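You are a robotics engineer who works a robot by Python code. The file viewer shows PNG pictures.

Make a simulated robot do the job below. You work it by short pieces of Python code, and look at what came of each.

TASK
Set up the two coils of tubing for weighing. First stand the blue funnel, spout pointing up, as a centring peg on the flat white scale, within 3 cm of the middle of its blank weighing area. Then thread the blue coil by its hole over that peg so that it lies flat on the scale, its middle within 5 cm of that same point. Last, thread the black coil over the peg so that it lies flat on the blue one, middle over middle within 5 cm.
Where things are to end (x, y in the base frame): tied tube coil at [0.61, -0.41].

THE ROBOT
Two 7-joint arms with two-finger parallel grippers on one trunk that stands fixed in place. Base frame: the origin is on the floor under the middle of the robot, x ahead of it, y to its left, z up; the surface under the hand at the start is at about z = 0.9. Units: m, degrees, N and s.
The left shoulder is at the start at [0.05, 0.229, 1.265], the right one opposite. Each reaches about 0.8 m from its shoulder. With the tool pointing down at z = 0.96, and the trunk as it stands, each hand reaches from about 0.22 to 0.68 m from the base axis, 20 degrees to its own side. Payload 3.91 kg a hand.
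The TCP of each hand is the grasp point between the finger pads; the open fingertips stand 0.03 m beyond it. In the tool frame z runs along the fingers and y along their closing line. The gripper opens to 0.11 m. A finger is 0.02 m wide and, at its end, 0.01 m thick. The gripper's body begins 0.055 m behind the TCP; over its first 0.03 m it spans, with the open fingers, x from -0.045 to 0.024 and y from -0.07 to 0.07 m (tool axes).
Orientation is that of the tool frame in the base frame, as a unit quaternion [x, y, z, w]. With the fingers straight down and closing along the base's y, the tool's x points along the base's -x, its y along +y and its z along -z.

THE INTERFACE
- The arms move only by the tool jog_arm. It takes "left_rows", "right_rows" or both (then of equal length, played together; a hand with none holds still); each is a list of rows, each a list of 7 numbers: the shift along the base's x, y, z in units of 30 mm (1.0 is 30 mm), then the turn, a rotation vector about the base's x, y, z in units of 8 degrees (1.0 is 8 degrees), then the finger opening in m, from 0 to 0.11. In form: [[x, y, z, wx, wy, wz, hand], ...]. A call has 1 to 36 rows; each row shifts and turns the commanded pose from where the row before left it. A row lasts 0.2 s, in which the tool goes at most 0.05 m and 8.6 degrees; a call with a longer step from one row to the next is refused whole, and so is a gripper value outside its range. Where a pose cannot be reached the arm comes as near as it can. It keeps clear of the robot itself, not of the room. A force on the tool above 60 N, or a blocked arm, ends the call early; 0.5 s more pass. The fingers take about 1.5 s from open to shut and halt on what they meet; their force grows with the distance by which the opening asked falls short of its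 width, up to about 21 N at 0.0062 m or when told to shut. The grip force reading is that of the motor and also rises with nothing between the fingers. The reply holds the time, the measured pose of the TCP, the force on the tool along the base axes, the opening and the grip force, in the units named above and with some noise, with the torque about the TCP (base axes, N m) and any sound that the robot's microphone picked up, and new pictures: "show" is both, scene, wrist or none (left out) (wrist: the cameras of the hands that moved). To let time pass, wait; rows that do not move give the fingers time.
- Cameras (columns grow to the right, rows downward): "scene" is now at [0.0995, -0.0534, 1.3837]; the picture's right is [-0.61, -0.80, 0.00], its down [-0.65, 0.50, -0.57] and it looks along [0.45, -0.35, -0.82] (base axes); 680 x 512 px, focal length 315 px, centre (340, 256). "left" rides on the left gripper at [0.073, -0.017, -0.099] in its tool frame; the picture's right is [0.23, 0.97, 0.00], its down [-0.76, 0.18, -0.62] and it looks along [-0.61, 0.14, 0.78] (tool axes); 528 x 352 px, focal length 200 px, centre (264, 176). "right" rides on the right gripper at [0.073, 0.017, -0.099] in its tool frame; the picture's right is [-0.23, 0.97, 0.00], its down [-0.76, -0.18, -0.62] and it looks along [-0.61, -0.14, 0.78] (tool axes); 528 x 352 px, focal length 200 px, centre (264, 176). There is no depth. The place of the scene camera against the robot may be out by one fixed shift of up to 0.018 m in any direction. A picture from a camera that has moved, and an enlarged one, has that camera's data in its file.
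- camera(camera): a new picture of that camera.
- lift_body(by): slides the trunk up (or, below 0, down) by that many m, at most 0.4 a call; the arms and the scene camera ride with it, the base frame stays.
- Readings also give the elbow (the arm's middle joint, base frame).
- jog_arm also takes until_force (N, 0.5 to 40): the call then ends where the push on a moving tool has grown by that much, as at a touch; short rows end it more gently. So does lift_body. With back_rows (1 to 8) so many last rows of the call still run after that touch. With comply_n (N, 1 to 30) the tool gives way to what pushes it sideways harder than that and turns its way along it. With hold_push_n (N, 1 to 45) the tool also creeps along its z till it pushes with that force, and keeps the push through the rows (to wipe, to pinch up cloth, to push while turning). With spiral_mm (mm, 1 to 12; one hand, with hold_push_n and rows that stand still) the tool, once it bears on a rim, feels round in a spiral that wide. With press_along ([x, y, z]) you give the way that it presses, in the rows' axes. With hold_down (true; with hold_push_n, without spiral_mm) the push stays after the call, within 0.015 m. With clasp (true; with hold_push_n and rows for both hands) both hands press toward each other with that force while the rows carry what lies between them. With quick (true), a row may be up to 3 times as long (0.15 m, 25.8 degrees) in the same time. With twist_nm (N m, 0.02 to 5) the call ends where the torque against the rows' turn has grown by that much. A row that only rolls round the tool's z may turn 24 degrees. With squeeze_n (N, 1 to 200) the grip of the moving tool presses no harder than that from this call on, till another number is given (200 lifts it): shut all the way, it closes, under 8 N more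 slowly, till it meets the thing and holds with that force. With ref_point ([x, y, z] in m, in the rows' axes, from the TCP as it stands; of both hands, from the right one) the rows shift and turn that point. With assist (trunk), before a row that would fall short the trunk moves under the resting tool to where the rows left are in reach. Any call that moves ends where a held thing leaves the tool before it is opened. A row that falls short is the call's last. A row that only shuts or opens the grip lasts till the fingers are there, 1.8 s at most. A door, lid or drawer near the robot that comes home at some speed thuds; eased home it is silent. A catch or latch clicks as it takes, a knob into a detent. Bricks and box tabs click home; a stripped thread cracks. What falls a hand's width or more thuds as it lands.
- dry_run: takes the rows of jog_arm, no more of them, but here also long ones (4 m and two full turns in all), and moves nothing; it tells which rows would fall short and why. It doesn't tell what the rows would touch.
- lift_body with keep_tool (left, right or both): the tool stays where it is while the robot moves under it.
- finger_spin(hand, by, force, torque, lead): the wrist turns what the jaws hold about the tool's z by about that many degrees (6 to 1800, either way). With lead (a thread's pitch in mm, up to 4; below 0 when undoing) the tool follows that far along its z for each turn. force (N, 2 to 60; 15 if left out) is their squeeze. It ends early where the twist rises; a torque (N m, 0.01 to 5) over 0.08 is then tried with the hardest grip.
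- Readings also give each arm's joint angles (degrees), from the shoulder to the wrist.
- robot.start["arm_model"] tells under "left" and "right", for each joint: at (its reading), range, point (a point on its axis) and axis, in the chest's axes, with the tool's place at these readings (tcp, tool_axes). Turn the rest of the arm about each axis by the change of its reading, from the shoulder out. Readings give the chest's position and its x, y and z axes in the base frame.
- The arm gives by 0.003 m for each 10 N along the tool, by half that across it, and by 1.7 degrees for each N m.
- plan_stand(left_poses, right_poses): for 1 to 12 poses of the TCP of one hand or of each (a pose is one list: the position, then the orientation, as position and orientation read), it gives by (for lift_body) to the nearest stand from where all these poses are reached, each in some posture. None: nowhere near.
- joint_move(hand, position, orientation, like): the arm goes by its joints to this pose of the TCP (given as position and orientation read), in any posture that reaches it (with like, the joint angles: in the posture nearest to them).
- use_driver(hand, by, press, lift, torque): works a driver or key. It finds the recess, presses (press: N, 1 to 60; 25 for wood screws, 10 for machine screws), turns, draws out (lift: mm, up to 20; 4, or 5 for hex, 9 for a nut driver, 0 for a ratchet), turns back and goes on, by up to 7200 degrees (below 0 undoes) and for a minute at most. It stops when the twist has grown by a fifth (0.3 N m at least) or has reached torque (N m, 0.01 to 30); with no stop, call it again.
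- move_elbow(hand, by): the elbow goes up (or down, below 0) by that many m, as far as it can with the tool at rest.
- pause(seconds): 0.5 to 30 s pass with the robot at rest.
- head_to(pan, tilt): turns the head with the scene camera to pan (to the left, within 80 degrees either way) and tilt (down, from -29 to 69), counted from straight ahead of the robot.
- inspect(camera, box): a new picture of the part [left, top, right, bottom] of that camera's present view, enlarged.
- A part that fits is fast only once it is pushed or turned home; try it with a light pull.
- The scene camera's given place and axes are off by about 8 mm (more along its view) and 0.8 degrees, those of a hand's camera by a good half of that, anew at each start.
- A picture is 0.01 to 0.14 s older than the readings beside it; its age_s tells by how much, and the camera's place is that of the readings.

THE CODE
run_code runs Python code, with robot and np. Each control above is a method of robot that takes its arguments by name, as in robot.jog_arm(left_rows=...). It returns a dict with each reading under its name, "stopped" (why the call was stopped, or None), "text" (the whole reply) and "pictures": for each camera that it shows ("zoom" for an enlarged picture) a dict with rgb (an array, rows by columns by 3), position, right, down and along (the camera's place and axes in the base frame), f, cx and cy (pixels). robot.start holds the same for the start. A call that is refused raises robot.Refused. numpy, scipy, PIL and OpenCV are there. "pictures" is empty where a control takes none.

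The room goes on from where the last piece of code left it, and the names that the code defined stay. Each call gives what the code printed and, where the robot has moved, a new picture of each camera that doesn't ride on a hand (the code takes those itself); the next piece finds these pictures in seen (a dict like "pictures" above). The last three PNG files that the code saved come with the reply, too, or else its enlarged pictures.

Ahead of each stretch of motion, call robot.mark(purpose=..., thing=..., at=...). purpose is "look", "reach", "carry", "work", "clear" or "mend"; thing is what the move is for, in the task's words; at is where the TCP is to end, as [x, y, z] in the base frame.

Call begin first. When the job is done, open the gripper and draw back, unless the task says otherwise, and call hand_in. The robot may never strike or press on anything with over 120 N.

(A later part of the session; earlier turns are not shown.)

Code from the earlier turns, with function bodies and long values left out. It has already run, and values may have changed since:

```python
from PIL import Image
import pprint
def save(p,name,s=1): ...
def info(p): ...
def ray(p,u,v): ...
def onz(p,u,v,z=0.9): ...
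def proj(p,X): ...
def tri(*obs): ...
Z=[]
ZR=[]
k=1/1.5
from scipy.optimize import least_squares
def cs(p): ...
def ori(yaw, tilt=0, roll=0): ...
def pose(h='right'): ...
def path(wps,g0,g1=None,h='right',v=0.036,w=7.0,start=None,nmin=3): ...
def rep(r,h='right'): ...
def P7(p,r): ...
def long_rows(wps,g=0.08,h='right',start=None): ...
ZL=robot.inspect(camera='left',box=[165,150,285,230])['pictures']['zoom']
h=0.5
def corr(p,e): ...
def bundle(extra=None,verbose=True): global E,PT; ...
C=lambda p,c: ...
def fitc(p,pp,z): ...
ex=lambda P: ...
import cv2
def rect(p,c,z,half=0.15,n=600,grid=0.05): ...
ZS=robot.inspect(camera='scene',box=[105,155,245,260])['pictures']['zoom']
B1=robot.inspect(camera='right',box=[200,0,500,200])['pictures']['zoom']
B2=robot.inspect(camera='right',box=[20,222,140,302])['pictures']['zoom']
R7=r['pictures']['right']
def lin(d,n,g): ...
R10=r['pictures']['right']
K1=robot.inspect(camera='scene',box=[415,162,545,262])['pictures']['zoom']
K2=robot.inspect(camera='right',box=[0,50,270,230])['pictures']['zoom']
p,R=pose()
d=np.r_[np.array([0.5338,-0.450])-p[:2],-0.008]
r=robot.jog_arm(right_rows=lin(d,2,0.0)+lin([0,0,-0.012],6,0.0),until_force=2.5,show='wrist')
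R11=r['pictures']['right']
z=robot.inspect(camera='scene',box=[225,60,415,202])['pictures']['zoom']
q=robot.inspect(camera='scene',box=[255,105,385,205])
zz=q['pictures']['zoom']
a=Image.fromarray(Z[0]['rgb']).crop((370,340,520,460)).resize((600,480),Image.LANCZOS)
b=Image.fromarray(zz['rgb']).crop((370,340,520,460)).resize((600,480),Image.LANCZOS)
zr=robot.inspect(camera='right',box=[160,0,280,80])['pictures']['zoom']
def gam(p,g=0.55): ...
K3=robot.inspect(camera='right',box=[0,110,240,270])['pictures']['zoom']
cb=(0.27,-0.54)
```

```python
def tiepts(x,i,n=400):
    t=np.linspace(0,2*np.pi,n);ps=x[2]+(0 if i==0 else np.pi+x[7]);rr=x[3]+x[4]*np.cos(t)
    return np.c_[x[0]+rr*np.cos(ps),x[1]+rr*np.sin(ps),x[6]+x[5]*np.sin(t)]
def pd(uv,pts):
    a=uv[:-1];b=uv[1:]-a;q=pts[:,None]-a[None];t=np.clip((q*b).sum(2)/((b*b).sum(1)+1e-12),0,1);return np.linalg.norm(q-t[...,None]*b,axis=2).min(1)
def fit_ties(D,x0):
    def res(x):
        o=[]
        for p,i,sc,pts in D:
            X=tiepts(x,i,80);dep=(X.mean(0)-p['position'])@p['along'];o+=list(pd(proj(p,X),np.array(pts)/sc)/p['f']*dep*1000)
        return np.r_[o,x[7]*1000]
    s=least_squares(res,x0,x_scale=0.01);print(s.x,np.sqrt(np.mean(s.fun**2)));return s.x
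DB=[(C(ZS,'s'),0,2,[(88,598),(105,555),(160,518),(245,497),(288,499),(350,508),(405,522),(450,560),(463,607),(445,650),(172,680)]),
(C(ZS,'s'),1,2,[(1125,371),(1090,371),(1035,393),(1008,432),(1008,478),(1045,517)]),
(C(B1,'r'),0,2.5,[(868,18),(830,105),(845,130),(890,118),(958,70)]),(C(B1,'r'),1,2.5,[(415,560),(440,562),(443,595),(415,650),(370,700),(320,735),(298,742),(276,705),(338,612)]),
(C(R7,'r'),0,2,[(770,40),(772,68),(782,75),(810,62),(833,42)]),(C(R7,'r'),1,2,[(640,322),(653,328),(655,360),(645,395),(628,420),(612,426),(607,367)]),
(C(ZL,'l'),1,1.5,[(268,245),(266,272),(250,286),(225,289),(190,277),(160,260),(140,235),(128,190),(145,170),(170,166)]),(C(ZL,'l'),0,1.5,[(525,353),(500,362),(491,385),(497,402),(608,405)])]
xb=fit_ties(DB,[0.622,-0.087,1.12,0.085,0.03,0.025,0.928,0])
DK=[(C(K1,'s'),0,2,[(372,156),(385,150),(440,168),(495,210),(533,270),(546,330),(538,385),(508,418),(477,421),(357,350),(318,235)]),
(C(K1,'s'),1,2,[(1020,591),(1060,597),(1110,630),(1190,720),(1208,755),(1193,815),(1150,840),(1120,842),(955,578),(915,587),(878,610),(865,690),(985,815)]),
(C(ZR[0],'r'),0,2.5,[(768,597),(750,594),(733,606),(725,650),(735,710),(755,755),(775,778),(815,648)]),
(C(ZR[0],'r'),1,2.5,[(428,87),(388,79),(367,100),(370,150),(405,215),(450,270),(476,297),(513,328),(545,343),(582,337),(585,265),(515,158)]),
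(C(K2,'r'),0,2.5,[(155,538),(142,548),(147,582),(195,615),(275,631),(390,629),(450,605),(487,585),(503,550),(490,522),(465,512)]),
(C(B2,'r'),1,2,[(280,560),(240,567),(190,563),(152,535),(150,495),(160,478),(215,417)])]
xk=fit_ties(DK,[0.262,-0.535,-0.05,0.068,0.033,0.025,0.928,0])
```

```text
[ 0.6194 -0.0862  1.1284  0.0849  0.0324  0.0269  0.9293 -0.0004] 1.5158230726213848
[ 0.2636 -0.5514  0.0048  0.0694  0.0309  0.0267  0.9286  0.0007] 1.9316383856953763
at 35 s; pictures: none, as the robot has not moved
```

```python
save(gam(K1,0.45),'z0.png',2);save(gam(B2,0.5),'z1.png',2);save(gam(K3,0.5),'z2.png',2)
p,R=pose()
for th in (100,120,135,150,165):
    g=np.array([0.263+0.075*np.cos(np.radians(th)),-0.535+0.075*np.sin(np.radians(th)),0.937]);y=th-270
    w=[(p+[0,0,0.08],R),(g+[0,0,0.11],ori(y)),(g,ori(y)),(g+[0,0,0.13],ori(y)),([0.56,-0.46,1.07],ori(-40)),([0.56,-0.46,1.0],ori(-40))]
    print(th,robot.dry_run(right_rows=long_rows(w))['text'])
```

```text
100 every row is in reach
120 every row is in reach
135 every row is in reach
150 every row is in reach
165 every row is in reach
at 35 s; pictures: scene, z0.png, z1.png, z2.png
```

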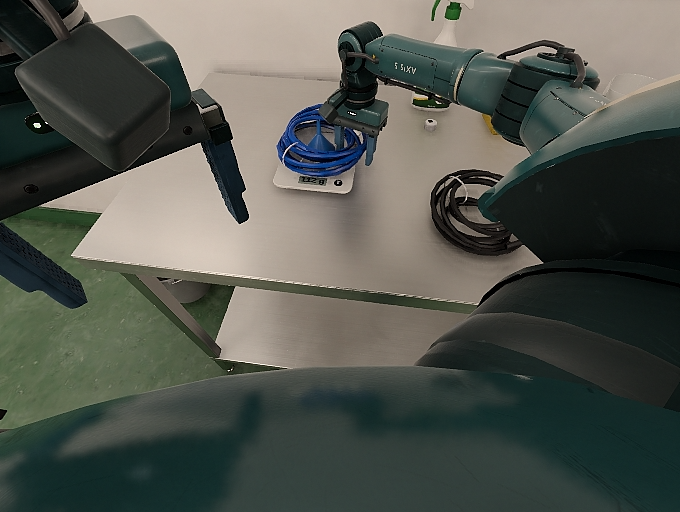

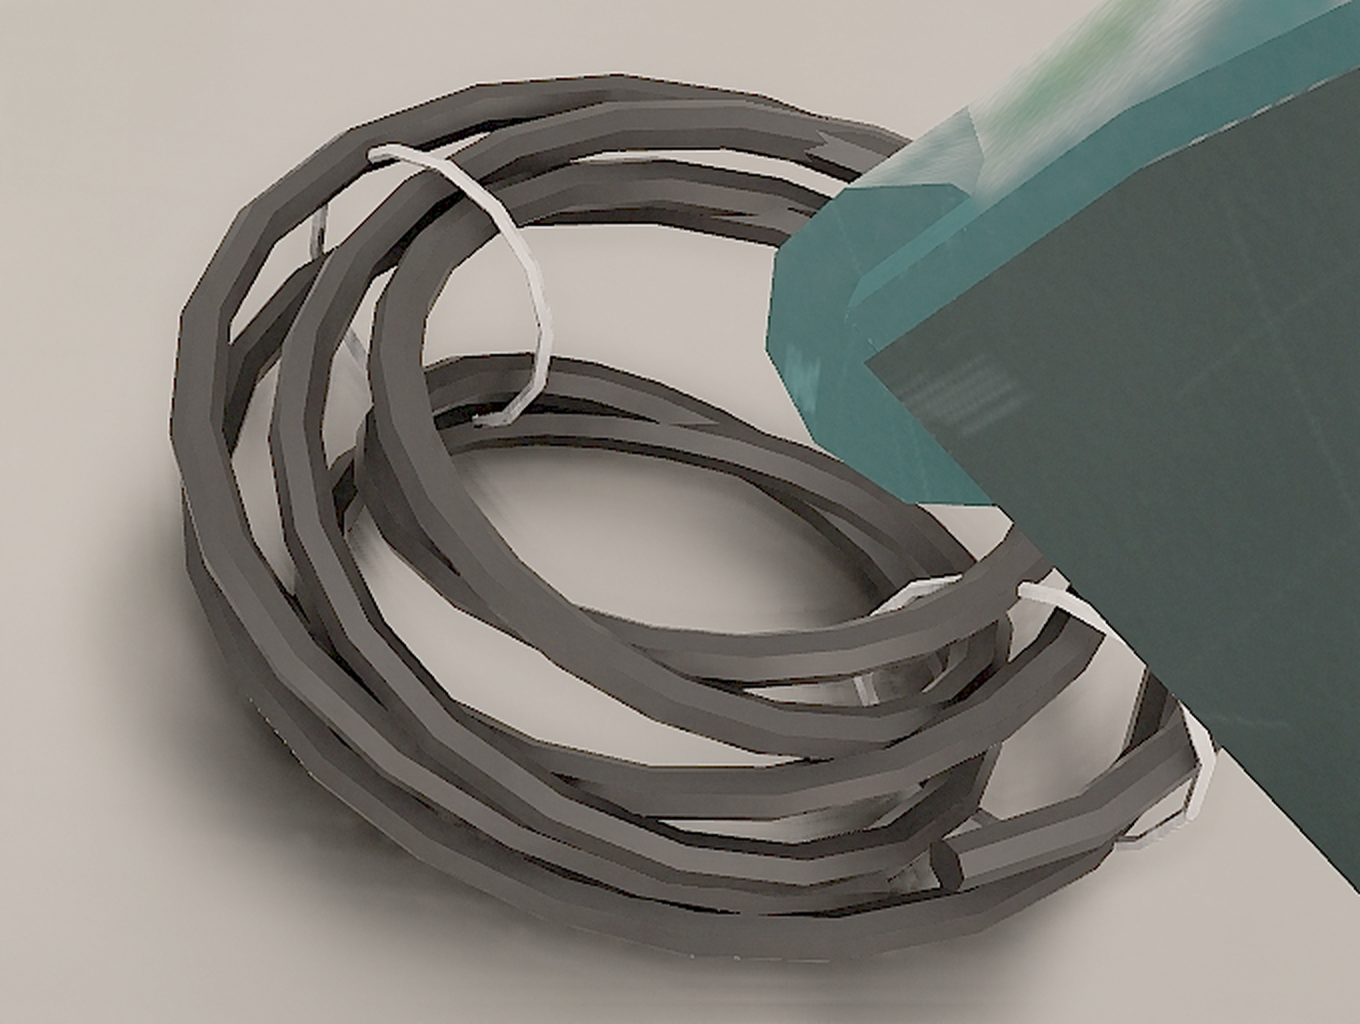

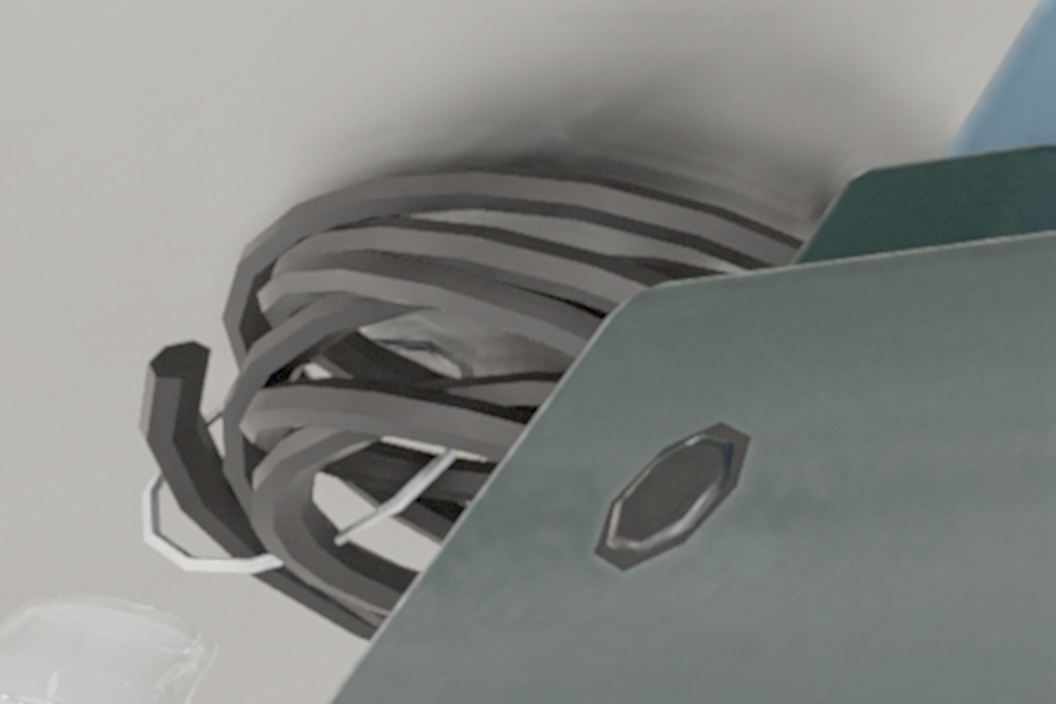

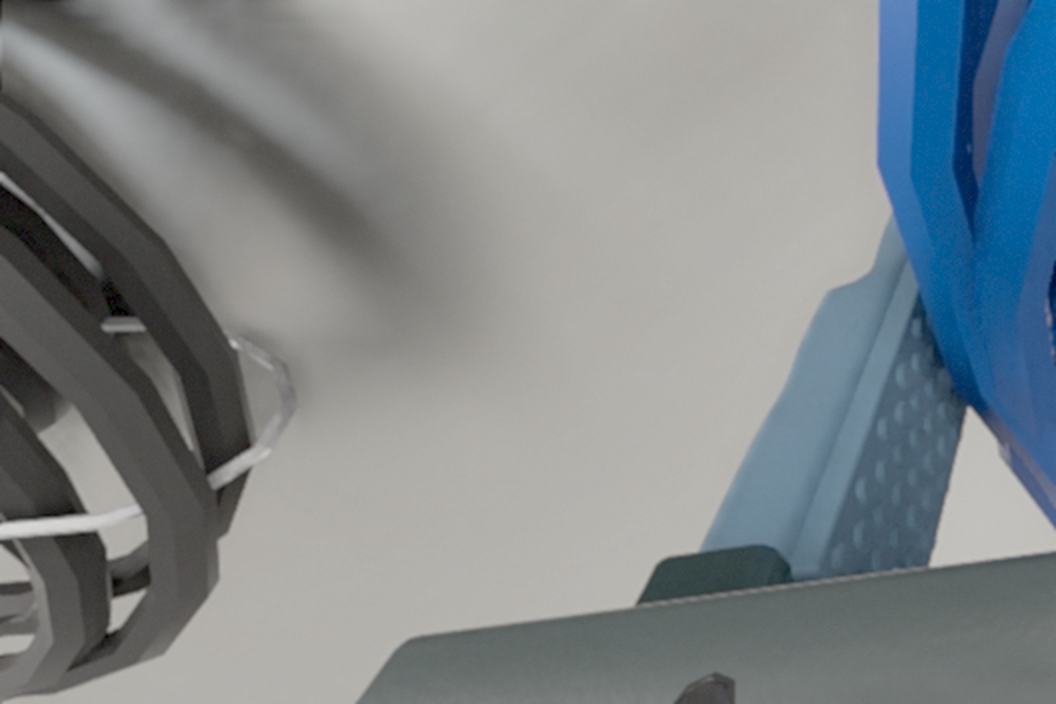

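```python
p,R=pose();pPB=pose()
robot.mark(purpose='clear',thing='blue coil',at=list(map(float,p+[0,0,0.07])))
r=robot.jog_arm(right_rows=[[0,0,0,0,0,0,0.076]]+path([(p+[-0.001,0,0.07],R)],0.076,v=0.02),show='wrist');rep(r)
R12=r['pictures']['right'];save(R12,'r1.png',2)
B4=robot.inspect(camera='right',box=[190,0,528,225])['pictures']['zoom']
B5=robot.inspect(camera='scene',box=[250,90,400,202])['pictures']['zoom'];save(B5,'z1.png',2)
```

```text
stopped None t 36.7
{'right_position': [0.5327, -0.4502, 1.0284], 'right_orientation': [0.537, 0.844, 0.002, 0.0], 'right_force': [0.0, 0.1, 0.1], 'right_ft_torque': [-0.03, 0.0, -0.02], 'right_finger_gap': 0.0765, 'right_grasp_force': 0.1, 'right_joint angles': [70.8, 55.4, -66.1, 66.1, -102.8, 92.7, -106.9], 'right_elbow': [0.2329, -0.4754, 1.2102], "right joints allow a turn about the tool's z of": [280.0, -60.0]} [-0.0002, -0.0013, 1.2646]
at 37 s; pictures: scene, r1.png, z1.png
```

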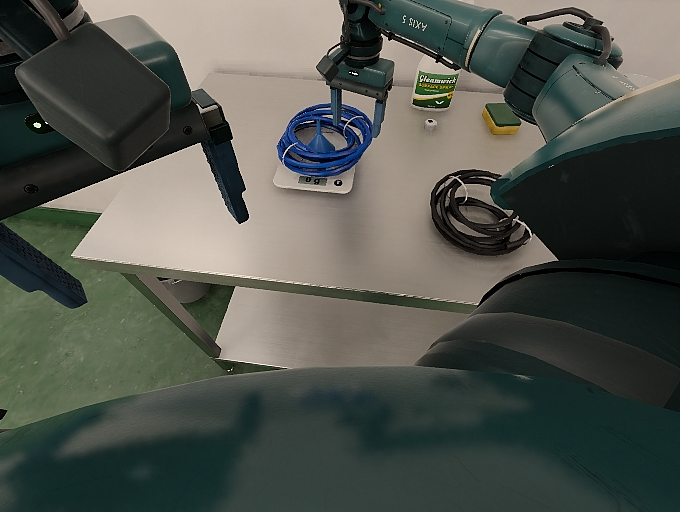

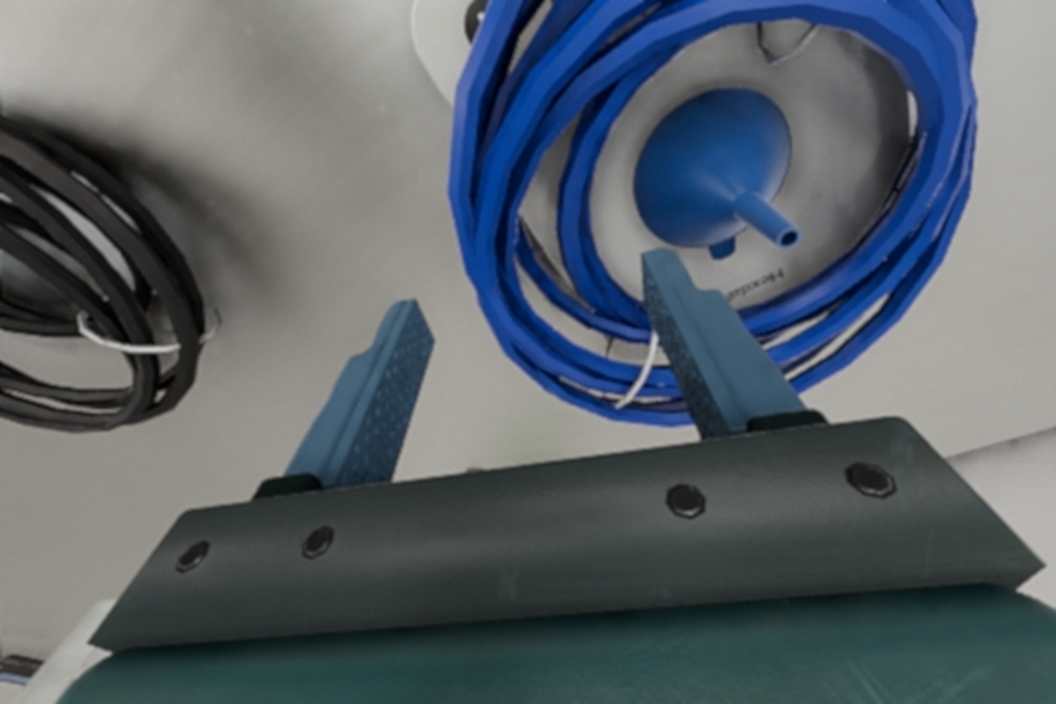

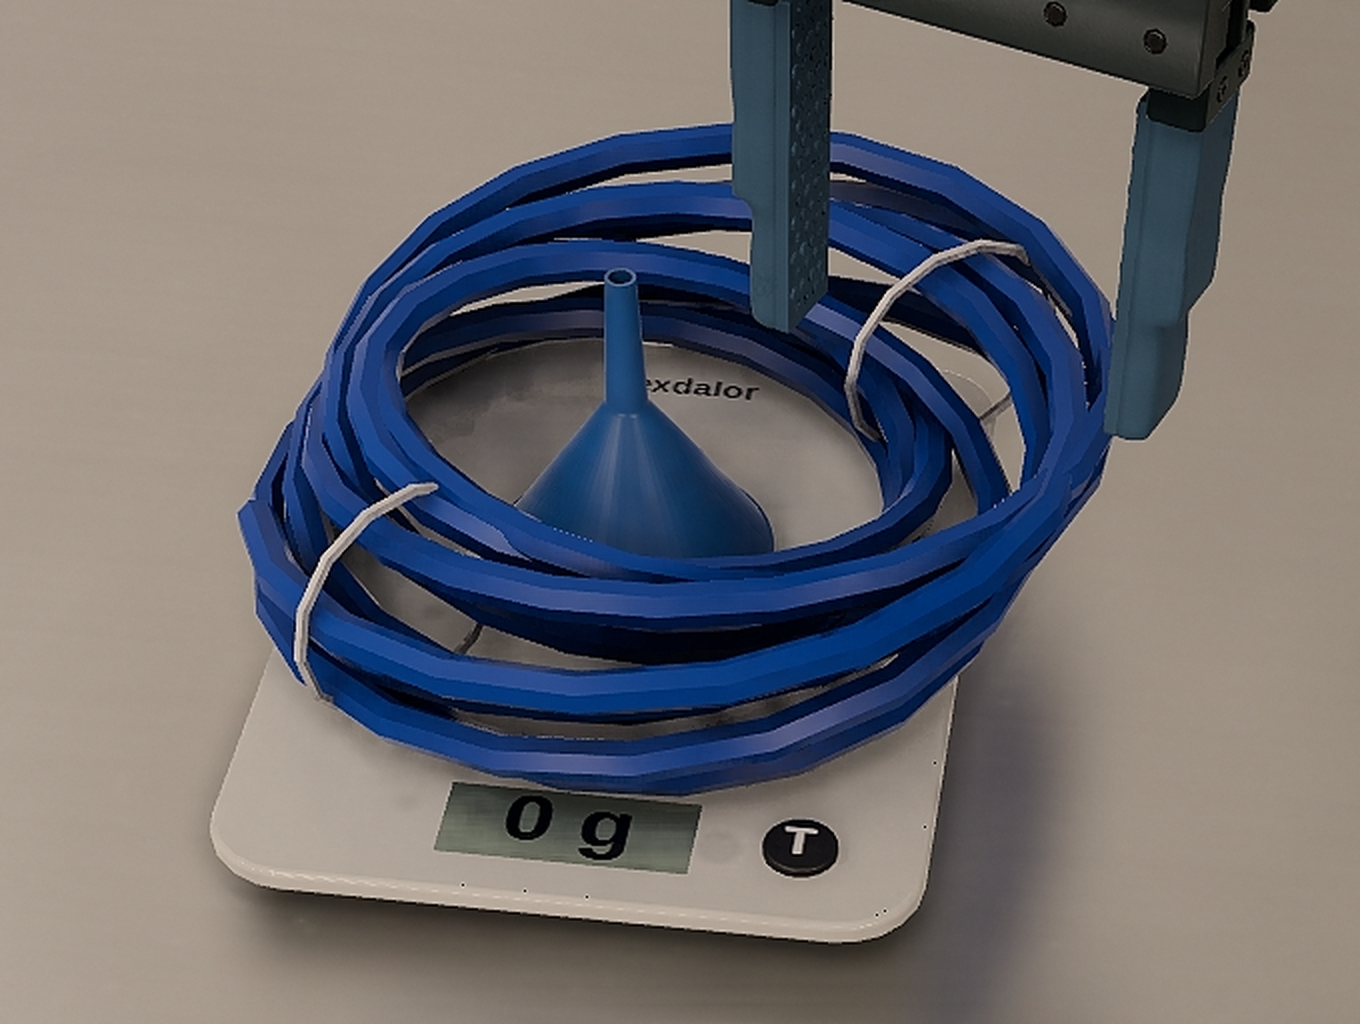

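```python
z3=robot.inspect(camera='scene',box=[255,105,385,205])['pictures']['zoom'];save(z3,'z1.png',1.5)
ims=[Image.fromarray(q['rgb']).crop((400,370,470,425)).resize((490,385),Image.LANCZOS) for q in (Z[0],zz,z3)]
Image.fromarray(np.hstack(ims)).save('z0.png')
def flow(a,b,pts,win=21):
    g=[cv2.cvtColor(q['rgb'],cv2.COLOR_RGB2GRAY) for q in(a,b)];out=[]
    for u,v in pts:
        u,v=int(u),int(v);w=win//2;T=g[0][v-w:v+w+1,u-w:u+w+1];S=g[1][v-w-10:v+w+11,u-w-10:u+w+11]
        m=cv2.matchTemplate(cv2.resize(S,None,fx=6,fy=6,interpolation=cv2.INTER_CUBIC),cv2.resize(T,None,fx=6,fy=6,interpolation=cv2.INTER_CUBIC),cv2.TM_CCOEFF_NORMED);_,mx,_,l=cv2.minMaxLoc(m);out.append((u,v,round(l[0]/6-10,1),round(l[1]/6-10,1),round(mx,2)))
    return out
print('T',flow(Z[0],z3,[(434,395)],15),flow(Z[0],zz,[(434,395)],15),'ref',flow(Z[0],z3,[(370,414),(490,440)]),flow(Z[0],zz,[(370,414),(490,440)]))
pprint.pprint(flow(zz,z3,[(225,196),(120,210),(160,310),(345,366),(440,345),(300,252),(280,40),(215,130),(500,300),(332,77)]))
B6=robot.inspect(camera='right',box=[190,0,310,80])['pictures']['zoom']
Image.fromarray(np.hstack([rect(C(B4,'r'),(0.6,-0.415),z,0.13,650,0.02) for z in(0.967,0.925)])).save('z2.png');info(C(B4,'r'))
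```

```text
T [(434, 395, 0.0, 0.0, 0.99)] [(434, 395, 0.0, 0.0, 0.99)] ref [(370, 414, 0.0, -0.2, 0.98), (490, 440, -0.2, 0.0, 0.97)] [(370, 414, 0.0, -0.3, 0.98), (490, 440, -0.2, 0.0, 0.98)]
[(225, 196, -0.5, 1.2, 0.98),
 (120, 210, 0.0, 1.7, 0.99),
 (160, 310, 0.0, 1.2, 0.98),
 (345, 366, 0.0, 0.2, 0.93),
 (440, 345, -0.2, 0.0, 0.98),
 (300, 252, 0.0, 0.8, 0.99),
 (280, 40, 0.3, 1.0, 0.98),
 (215, 130, -0.3, 1.7, 0.94),
 (500, 300, -1.8, 1.0, 0.98),
 (332, 77, 0.0, 0.2, 0.85)]
{'position': [0.5184, -0.3801, 1.1214], 'right': [0.9781, 0.2085, -0.0016], 'down': [0.164, -0.7642, 0.6237], 'along': [0.1289, -0.6102, -0.7817], 'f': 311.8, 'cx': 115.6, 'cy': 274.9, 'age_s': 0.037, 'rgb': (352, 528, 3)}
at 37 s; pictures: z1.png, z0.png, z2.png
```

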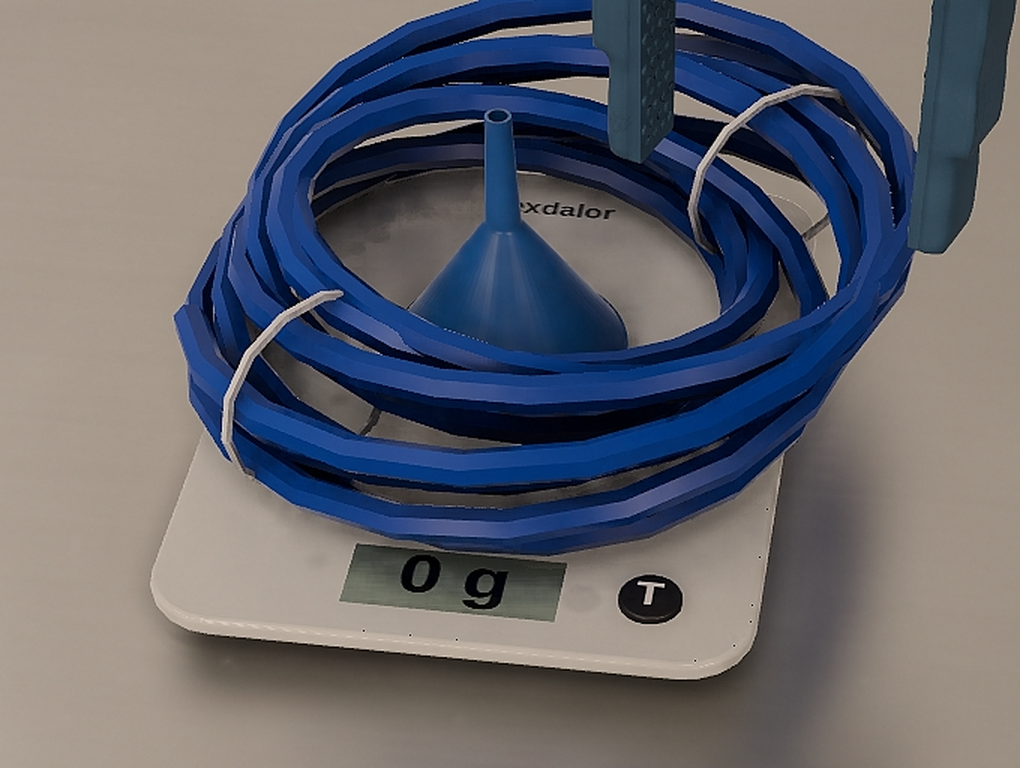

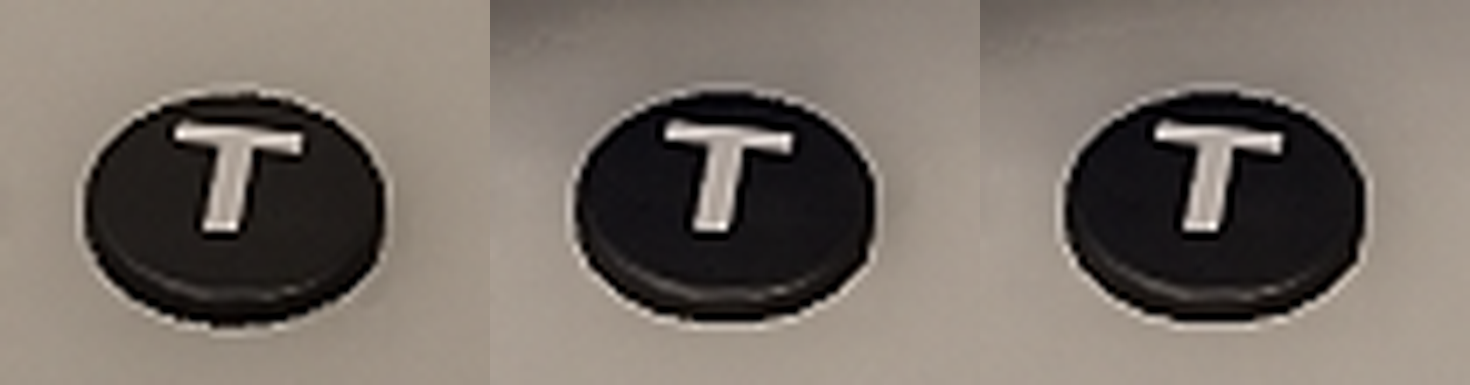

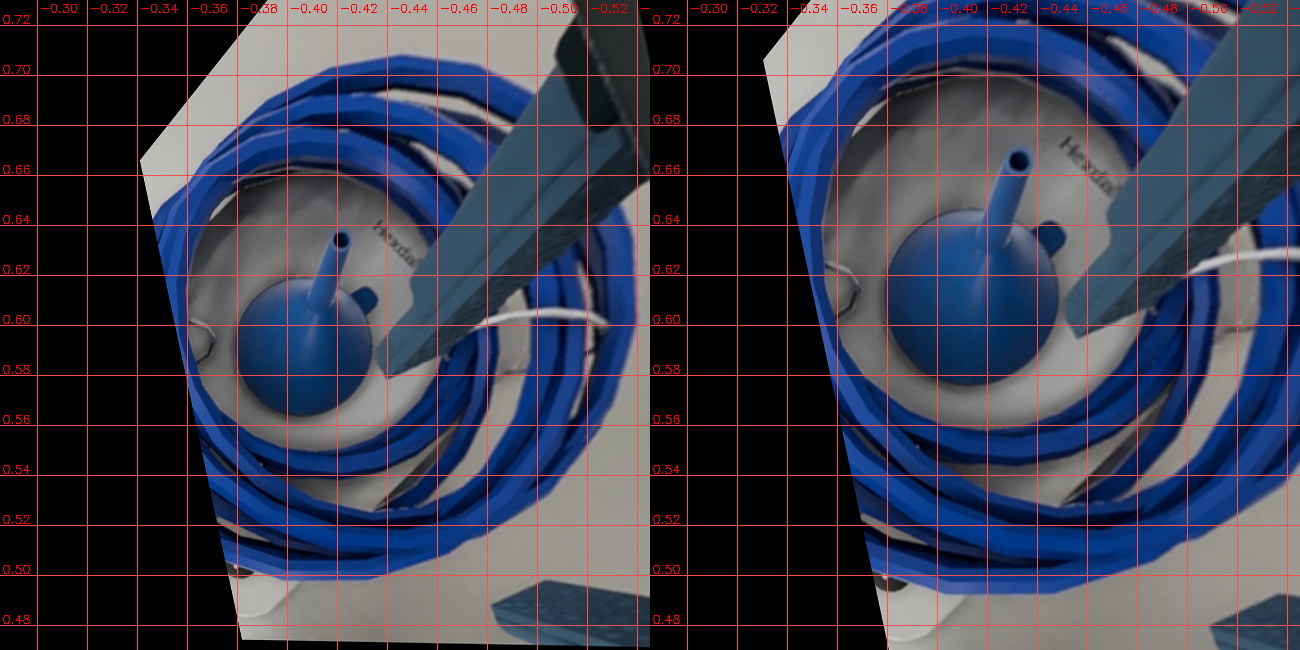

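```python
p,R=pose();Rn=ori(-90)
rows=path([([0.445,-0.423,1.022],ori(-87)),([0.432,-0.421,0.995],Rn),([0.433,-0.421,0.966],Rn)],0.076,v=0.022)
t=robot.dry_run(right_rows=rows)['text'];print(len(rows),t);assert 'every row' in t
robot.mark(purpose='mend',thing='blue coil',at=[0.46,-0.421,0.966])
r=robot.jog_arm(right_rows=rows);rep(r)
assert np.linalg.norm(r['right_force'])<3
p,R=pose()
r=robot.jog_arm(right_rows=lin(np.array([0.456,-0.421,0.966])-p,7,0.076),until_force=6,show='wrist');rep(r)
R13=r['pictures']['right'];save(R13,'r1.png',2)
B7=robot.inspect(camera='scene',box=[250,90,400,202])['pictures']['zoom'];save(B7,'z1.png',2)
```

```text
9 every row is in reach
stopped None t 38.9
{'right_position': [0.4317, -0.4207, 0.9656], 'right_orientation': [0.705, 0.709, -0.002, 0.0], 'right_force': [0.9, -0.4, -0.2], 'right_ft_torque': [0.01, 0.02, -0.01], 'right_finger_gap': 0.0765, 'right_grasp_force': 0.0, 'right_joint angles': [55.5, 71.2, -66.8, 95.3, -101.5, 81.4, -67.4], 'right_elbow': [0.1508, -0.5178, 1.2037], "right joints allow a turn about the tool's z of": [240.0, -100.0]} [-0.0001, -0.0014, 1.2646]
stopped None t 40.6
{'right_position': [0.4555, -0.4216, 0.9677], 'right_orientation': [0.705, 0.709, -0.001, 0.001], 'right_force': [-0.6, 0.3, 0.4], 'right_ft_torque': [-0.05, -0.02, 0.0], 'right_finger_gap': 0.076, 'right_grasp_force': 0.1, 'right_joint angles': [57.4, 66.9, -66.4, 89.4, -102.3, 83.2, -69.5], 'right_elbow': [0.1691, -0.5071, 1.1985], "right joints allow a turn about the tool's z of": [240.0, -100.0]} [-0.0002, -0.0013, 1.2646]
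at 41 s; pictures: scene, r1.png, z1.png
```

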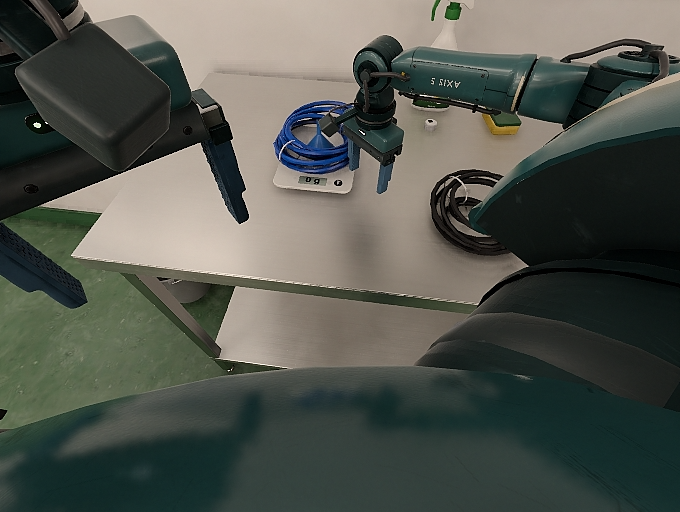

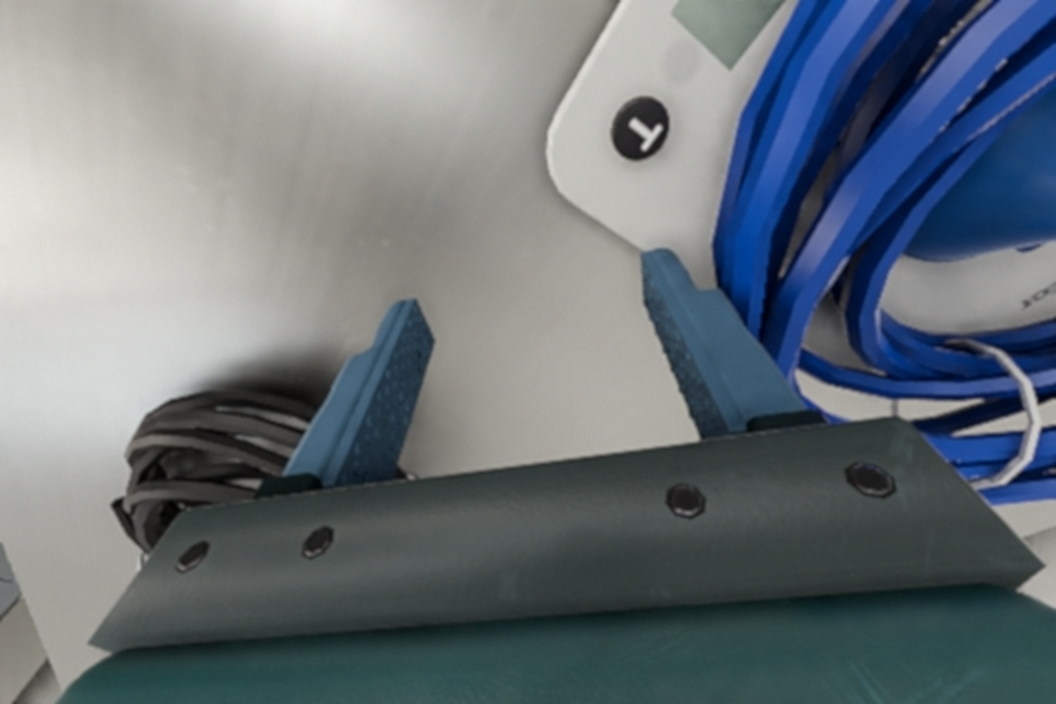

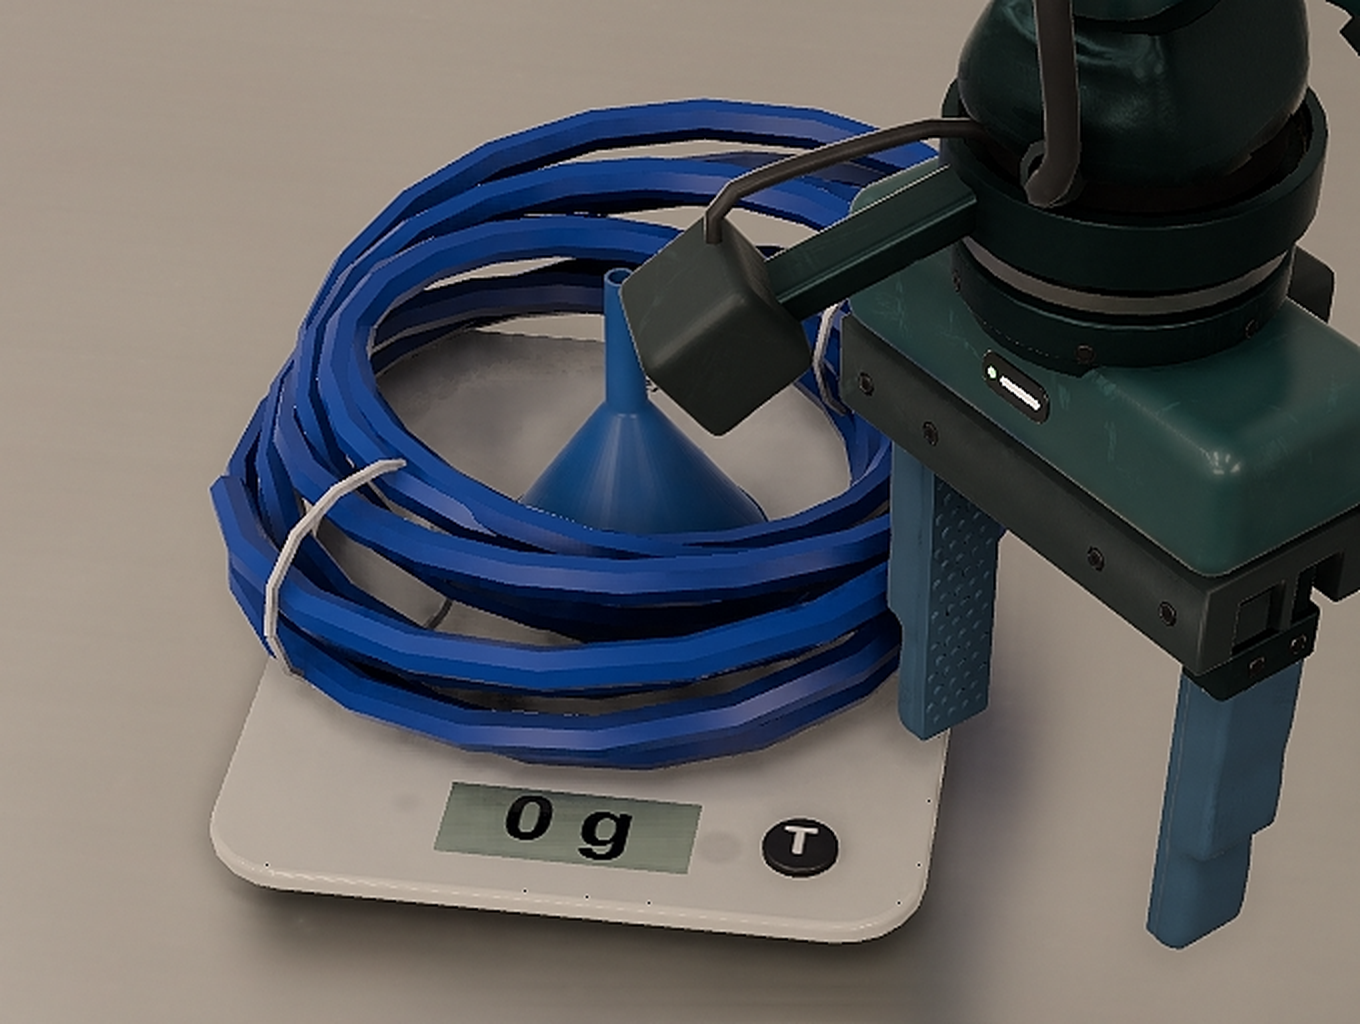

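```python
def match(a,b,u,v,win=25,rad=24):
    g=[q['rgb'].astype(np.float32) for q in(a,b)];w=win//2;u,v=int(u),int(v)
    T=g[0][v-w:v+w+1,u-w:u+w+1];S=g[1][v-w-rad:v+w+rad+1,u-w-rad:u+w+rad+1]
    m=cv2.matchTemplate(cv2.resize(S,None,fx=6,fy=6,interpolation=cv2.INTER_CUBIC),cv2.resize(T,None,fx=6,fy=6,interpolation=cv2.INTER_CUBIC),cv2.TM_CCOEFF_NORMED);_,mx,_,l=cv2.minMaxLoc(m);return u+l[0]/6-rad,v+l[1]/6-rad,mx
for (u,v,zz_) in [(215,244,.972),(123,255,.957),(160,346,.945),(236,318,.927),(438,331,.95),(345,392,.942),(260,103,.965),(215,160,.955),(310,150,.98)]:
    u2,v2,mx=match(B5,B7,u,v);a=onz(C(B5,'s'),u,v,zz_);b=onz(C(B7,'s'),u2,v2,zz_);print(a,(b-a)[:2]*1000,round(mx,2))
print('T',onz(C(R13,'r'),643*h,130*h,0.9225),[onz(C(R13,'r'),u*h,v*h,0.9225)[:2] for u,v in((670,125),(640,160),(645,96))])
for zc in(0.945,0.95,0.955):print(zc,[onz(C(R13,'r'),u*h,v*h,zc)[:2] for u,v in((797,0),(743,110),(713,240))])
```

```text
[ 0.605  -0.3507  0.972 ] [12.0132  0.826 ] 0.97
[ 0.6432 -0.3216  0.957 ] [12.2149  0.1252] 0.98
[ 0.5896 -0.3068  0.945 ] [12.2316  0.4591] 0.98
[ 0.6054 -0.3576  0.927 ] [12.4431  0.5818] 0.94
[ 0.5149 -0.4119  0.95  ] [12.3659  3.0818] 0.91
[ 0.5148 -0.3581  0.942 ] [12.0308  1.0933] 0.8
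[ 0.7    -0.4401  0.965 ] [13.8122 -0.5555] 0.97
[ 0.6851 -0.4012  0.955 ] [13.5355 -0.3858] 0.96
[ 0.6295 -0.4227  0.98  ] [ 0.1208 -0.0907] 0.39
T [ 0.5001 -0.3806  0.9225] [array([ 0.508, -0.381]), array([ 0.4988, -0.3888]), array([ 0.501 , -0.3719])]
0.945 [array([ 0.5283, -0.3579]), array([ 0.5193, -0.3765]), array([ 0.5143, -0.4094])]
0.95 [array([ 0.5258, -0.3576]), array([ 0.5172, -0.3753]), array([ 0.5124, -0.4067])]
0.955 [array([ 0.5233, -0.3573]), array([ 0.5151, -0.3742]), array([ 0.5105, -0.4041])]
at 41 s; pictures: none, as the robot has not moved
```

```python
p,R=pose();Rk=ori(-135);gk=np.array([0.214,-0.487,0.94])
rows=path([(p+[-0.02,0,0.03],ori(-91)),([0.34,-0.44,1.045],ori(-108)),(gk+[0.02,0.006,0.10],ori(-132)),(gk+[0,0,0.07],Rk)],0.1,v=0.03)
t=robot.dry_run(right_rows=rows)['text'];print(len(rows),t);assert 'every row' in t
for q in rows[:3]:q[6]=0.076
robot.mark(purpose='reach',thing='black coil',at=list(map(float,gk)))
r=robot.jog_arm(right_rows=rows,show='wrist');rep(r)
R14=r['pictures']['right'];save(gam(R14,0.65),'r1.png',2)
K4=robot.inspect(camera='right',box=[190,0,490,200])['pictures']['zoom']
B8=robot.inspect(camera='scene',box=[250,90,400,202])['pictures']['zoom'];save(B8,'z1.png',1.5)
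Image.fromarray(np.hstack([rect(gam(C(K4,'r')),cb,z,0.13,650,0.02) for z in(0.945,0.915)])).save('z0.png');info(C(K4,'r'))
```

```text
12 every row is in reach
stopped None t 43.5
{'right_position': [0.2144, -0.4863, 1.0095], 'right_orientation': [0.925, 0.38, 0.003, -0.003], 'right_force': [-0.8, 0.0, 0.2], 'right_ft_torque': [0.0, -0.01, 0.03], 'right_finger_gap': 0.1002, 'right_grasp_force': 0.1, 'right_joint angles': [53.9, 117.5, -80.7, 125.9, -89.9, 61.6, -34.8], 'right_elbow': [-0.0513, -0.5116, 1.3407], "right joints allow a turn about the tool's z of": [200.0, -130.0]} [-0.0002, -0.0013, 1.2647]
{'position': [0.2756, -0.4502, 1.1018], 'right': [0.5224, -0.8527, -0.0059], 'down': [-0.6658, -0.4121, 0.622], 'along': [-0.5328, -0.3211, -0.783], 'f': 351.3, 'cx': 130.2, 'cy': 309.8, 'age_s': 0.047, 'rgb': (352, 528, 3)}
at 43 s; pictures: scene, r1.png, z1.png, z0.png
```

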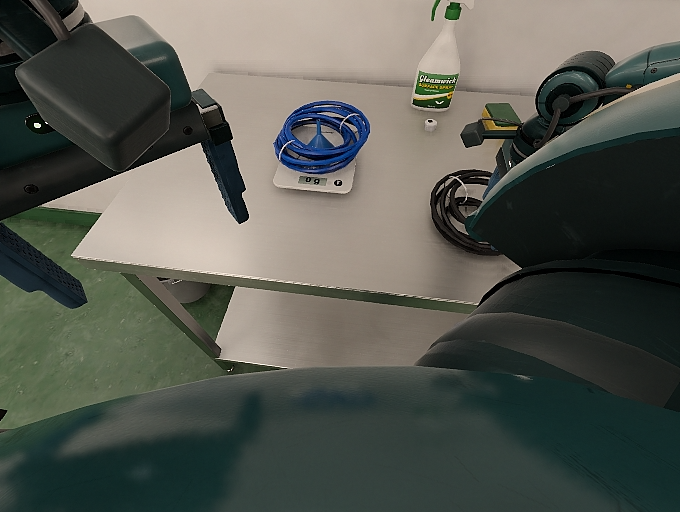

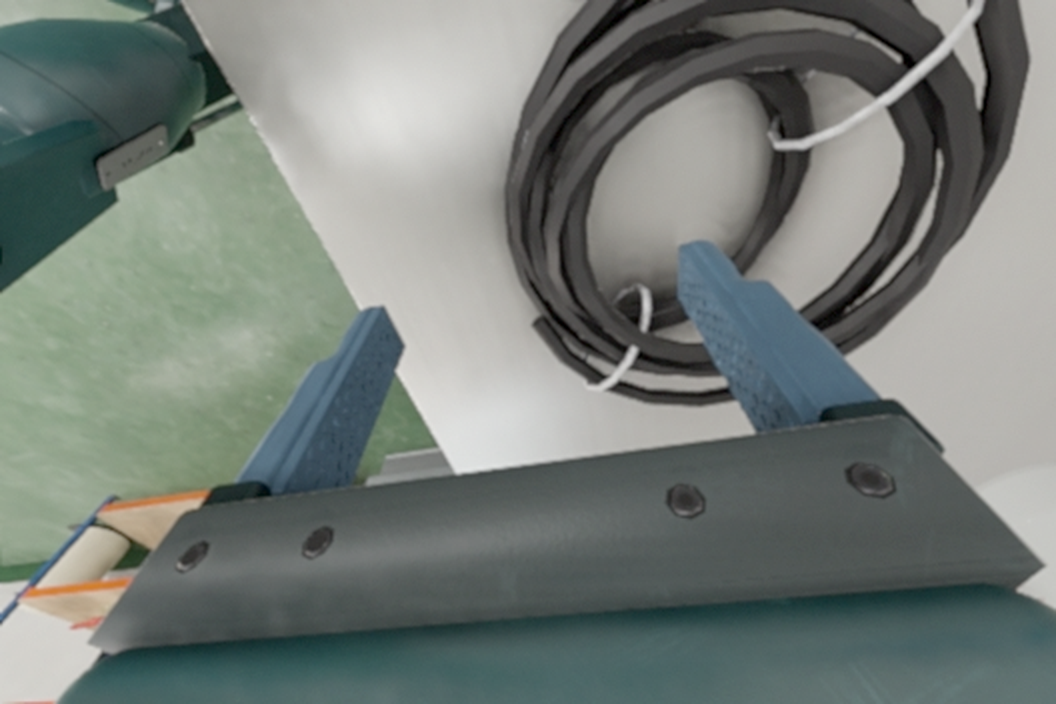

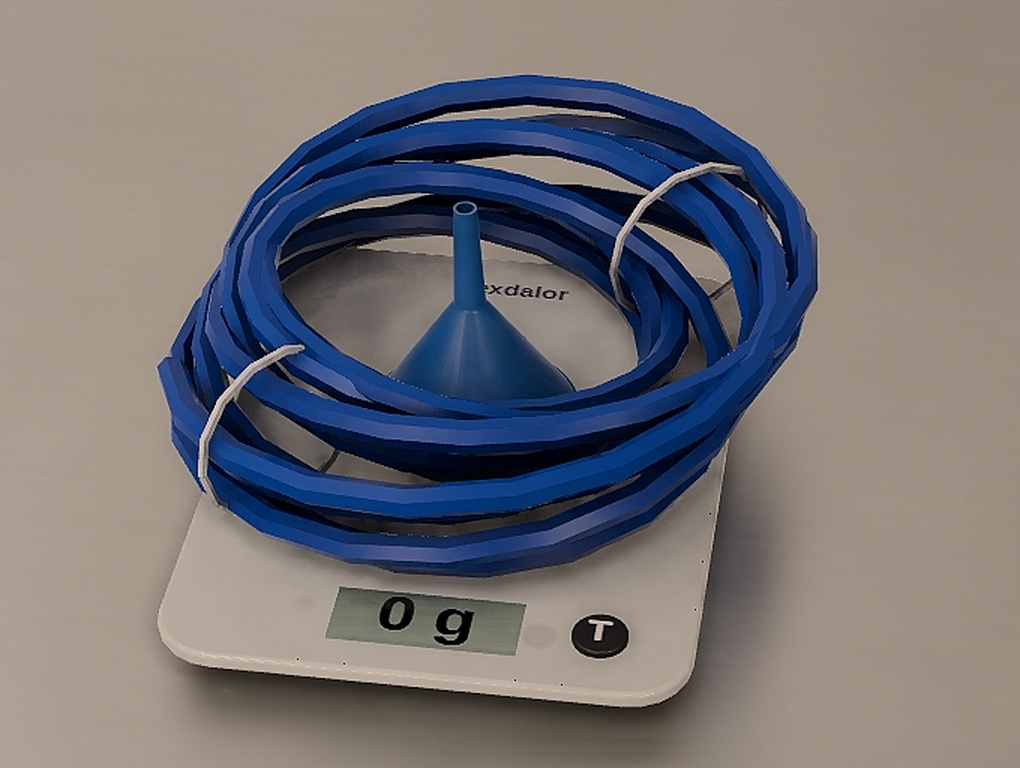

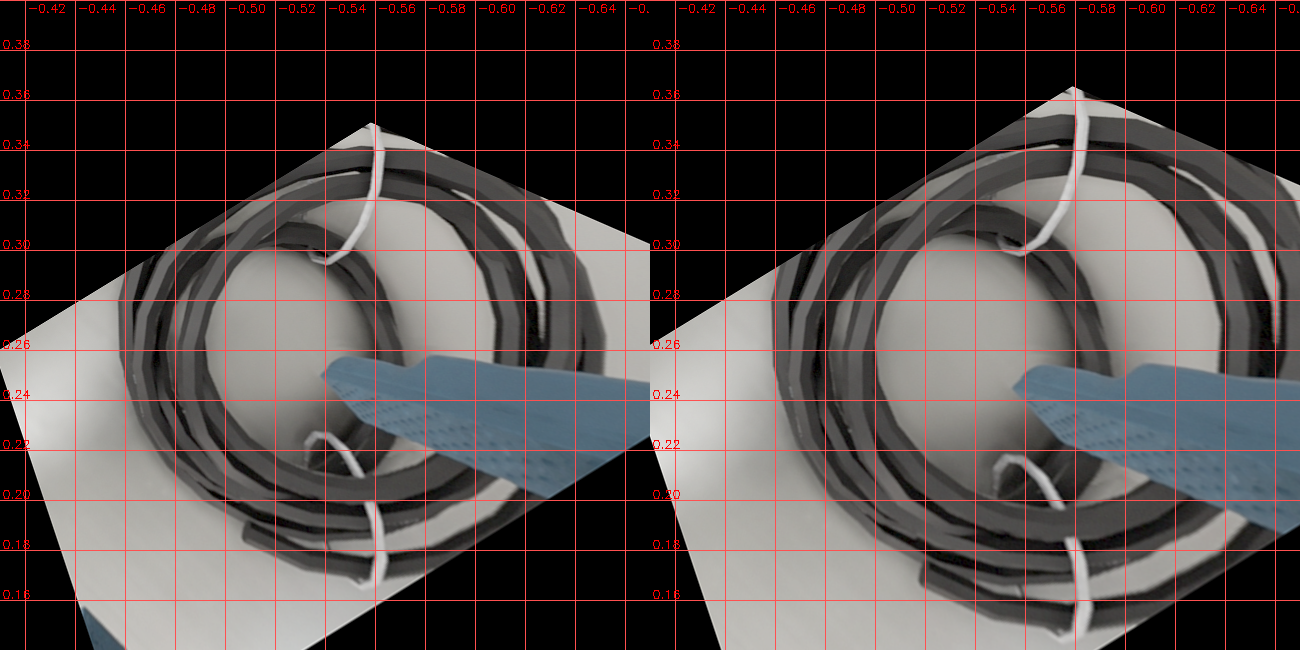

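```python
p,R=pose();gk=np.array([0.213,-0.501,0.939])
robot.mark(purpose='reach',thing='black coil',at=list(map(float,gk)))
a=np.r_[gk[:2],0.99]
r=robot.jog_arm(right_rows=lin(a-p,5,0.092)+lin(gk-a,11,0.092),until_force=5);rep(r)
assert r['stopped'] is None
Rpre=robot.camera(camera='right')['pictures']['right'];save(gam(Rpre,0.65),'r0.png',2)
r=robot.jog_arm(right_rows=[[0,0,0,0,0,0,0.0]],show='wrist');rep(r)
R15=r['pictures']['right'];save(gam(R15,0.65),'r1.png',2);pGK=pose()
```

```text
stopped None t 47.2
{'right_position': [0.2128, -0.4998, 0.9379], 'right_orientation': [0.925, 0.38, 0.003, -0.002], 'right_force': [0.1, 0.0, 0.3], 'right_ft_torque': [-0.01, 0.0, 0.01], 'right_finger_gap': 0.0921, 'right_grasp_force': 0.2, 'right_joint angles': [49.4, 110.1, -89.5, 118.8, -96.7, 50.1, -33.4], 'right_elbow': [-0.0164, -0.5261, 1.3238], "right joints allow a turn about the tool's z of": [200.0, -140.0]} [-0.0002, -0.0013, 1.2647]
stopped None t 48.4
{'left_mean force': [-0.03, 0.06, 0.31], 'right_position': [0.2132, -0.5002, 0.9378], 'right_orientation': [0.925, 0.379, 0.003, -0.003], 'right_force': [-1.2, 0.8, 0.4], 'right_mean force': [-0.11, -0.17, 0.22], 'right_ft_torque': [-0.04, -0.11, -0.05], 'right_finger_gap': 0.0572, 'right_grasp_force': 20.9, 'right_joint angles': [49.3, 110.0, -89.4, 118.7, -96.6, 50.2, -33.5], 'right_elbow': [-0.0153, -0.5275, 1.3234], "right joints allow a turn about the tool's z of": [200.0, -140.0]} [-0.0002, -0.0013, 1.2646]
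at 48 s; pictures: scene, r0.png, r1.png
```

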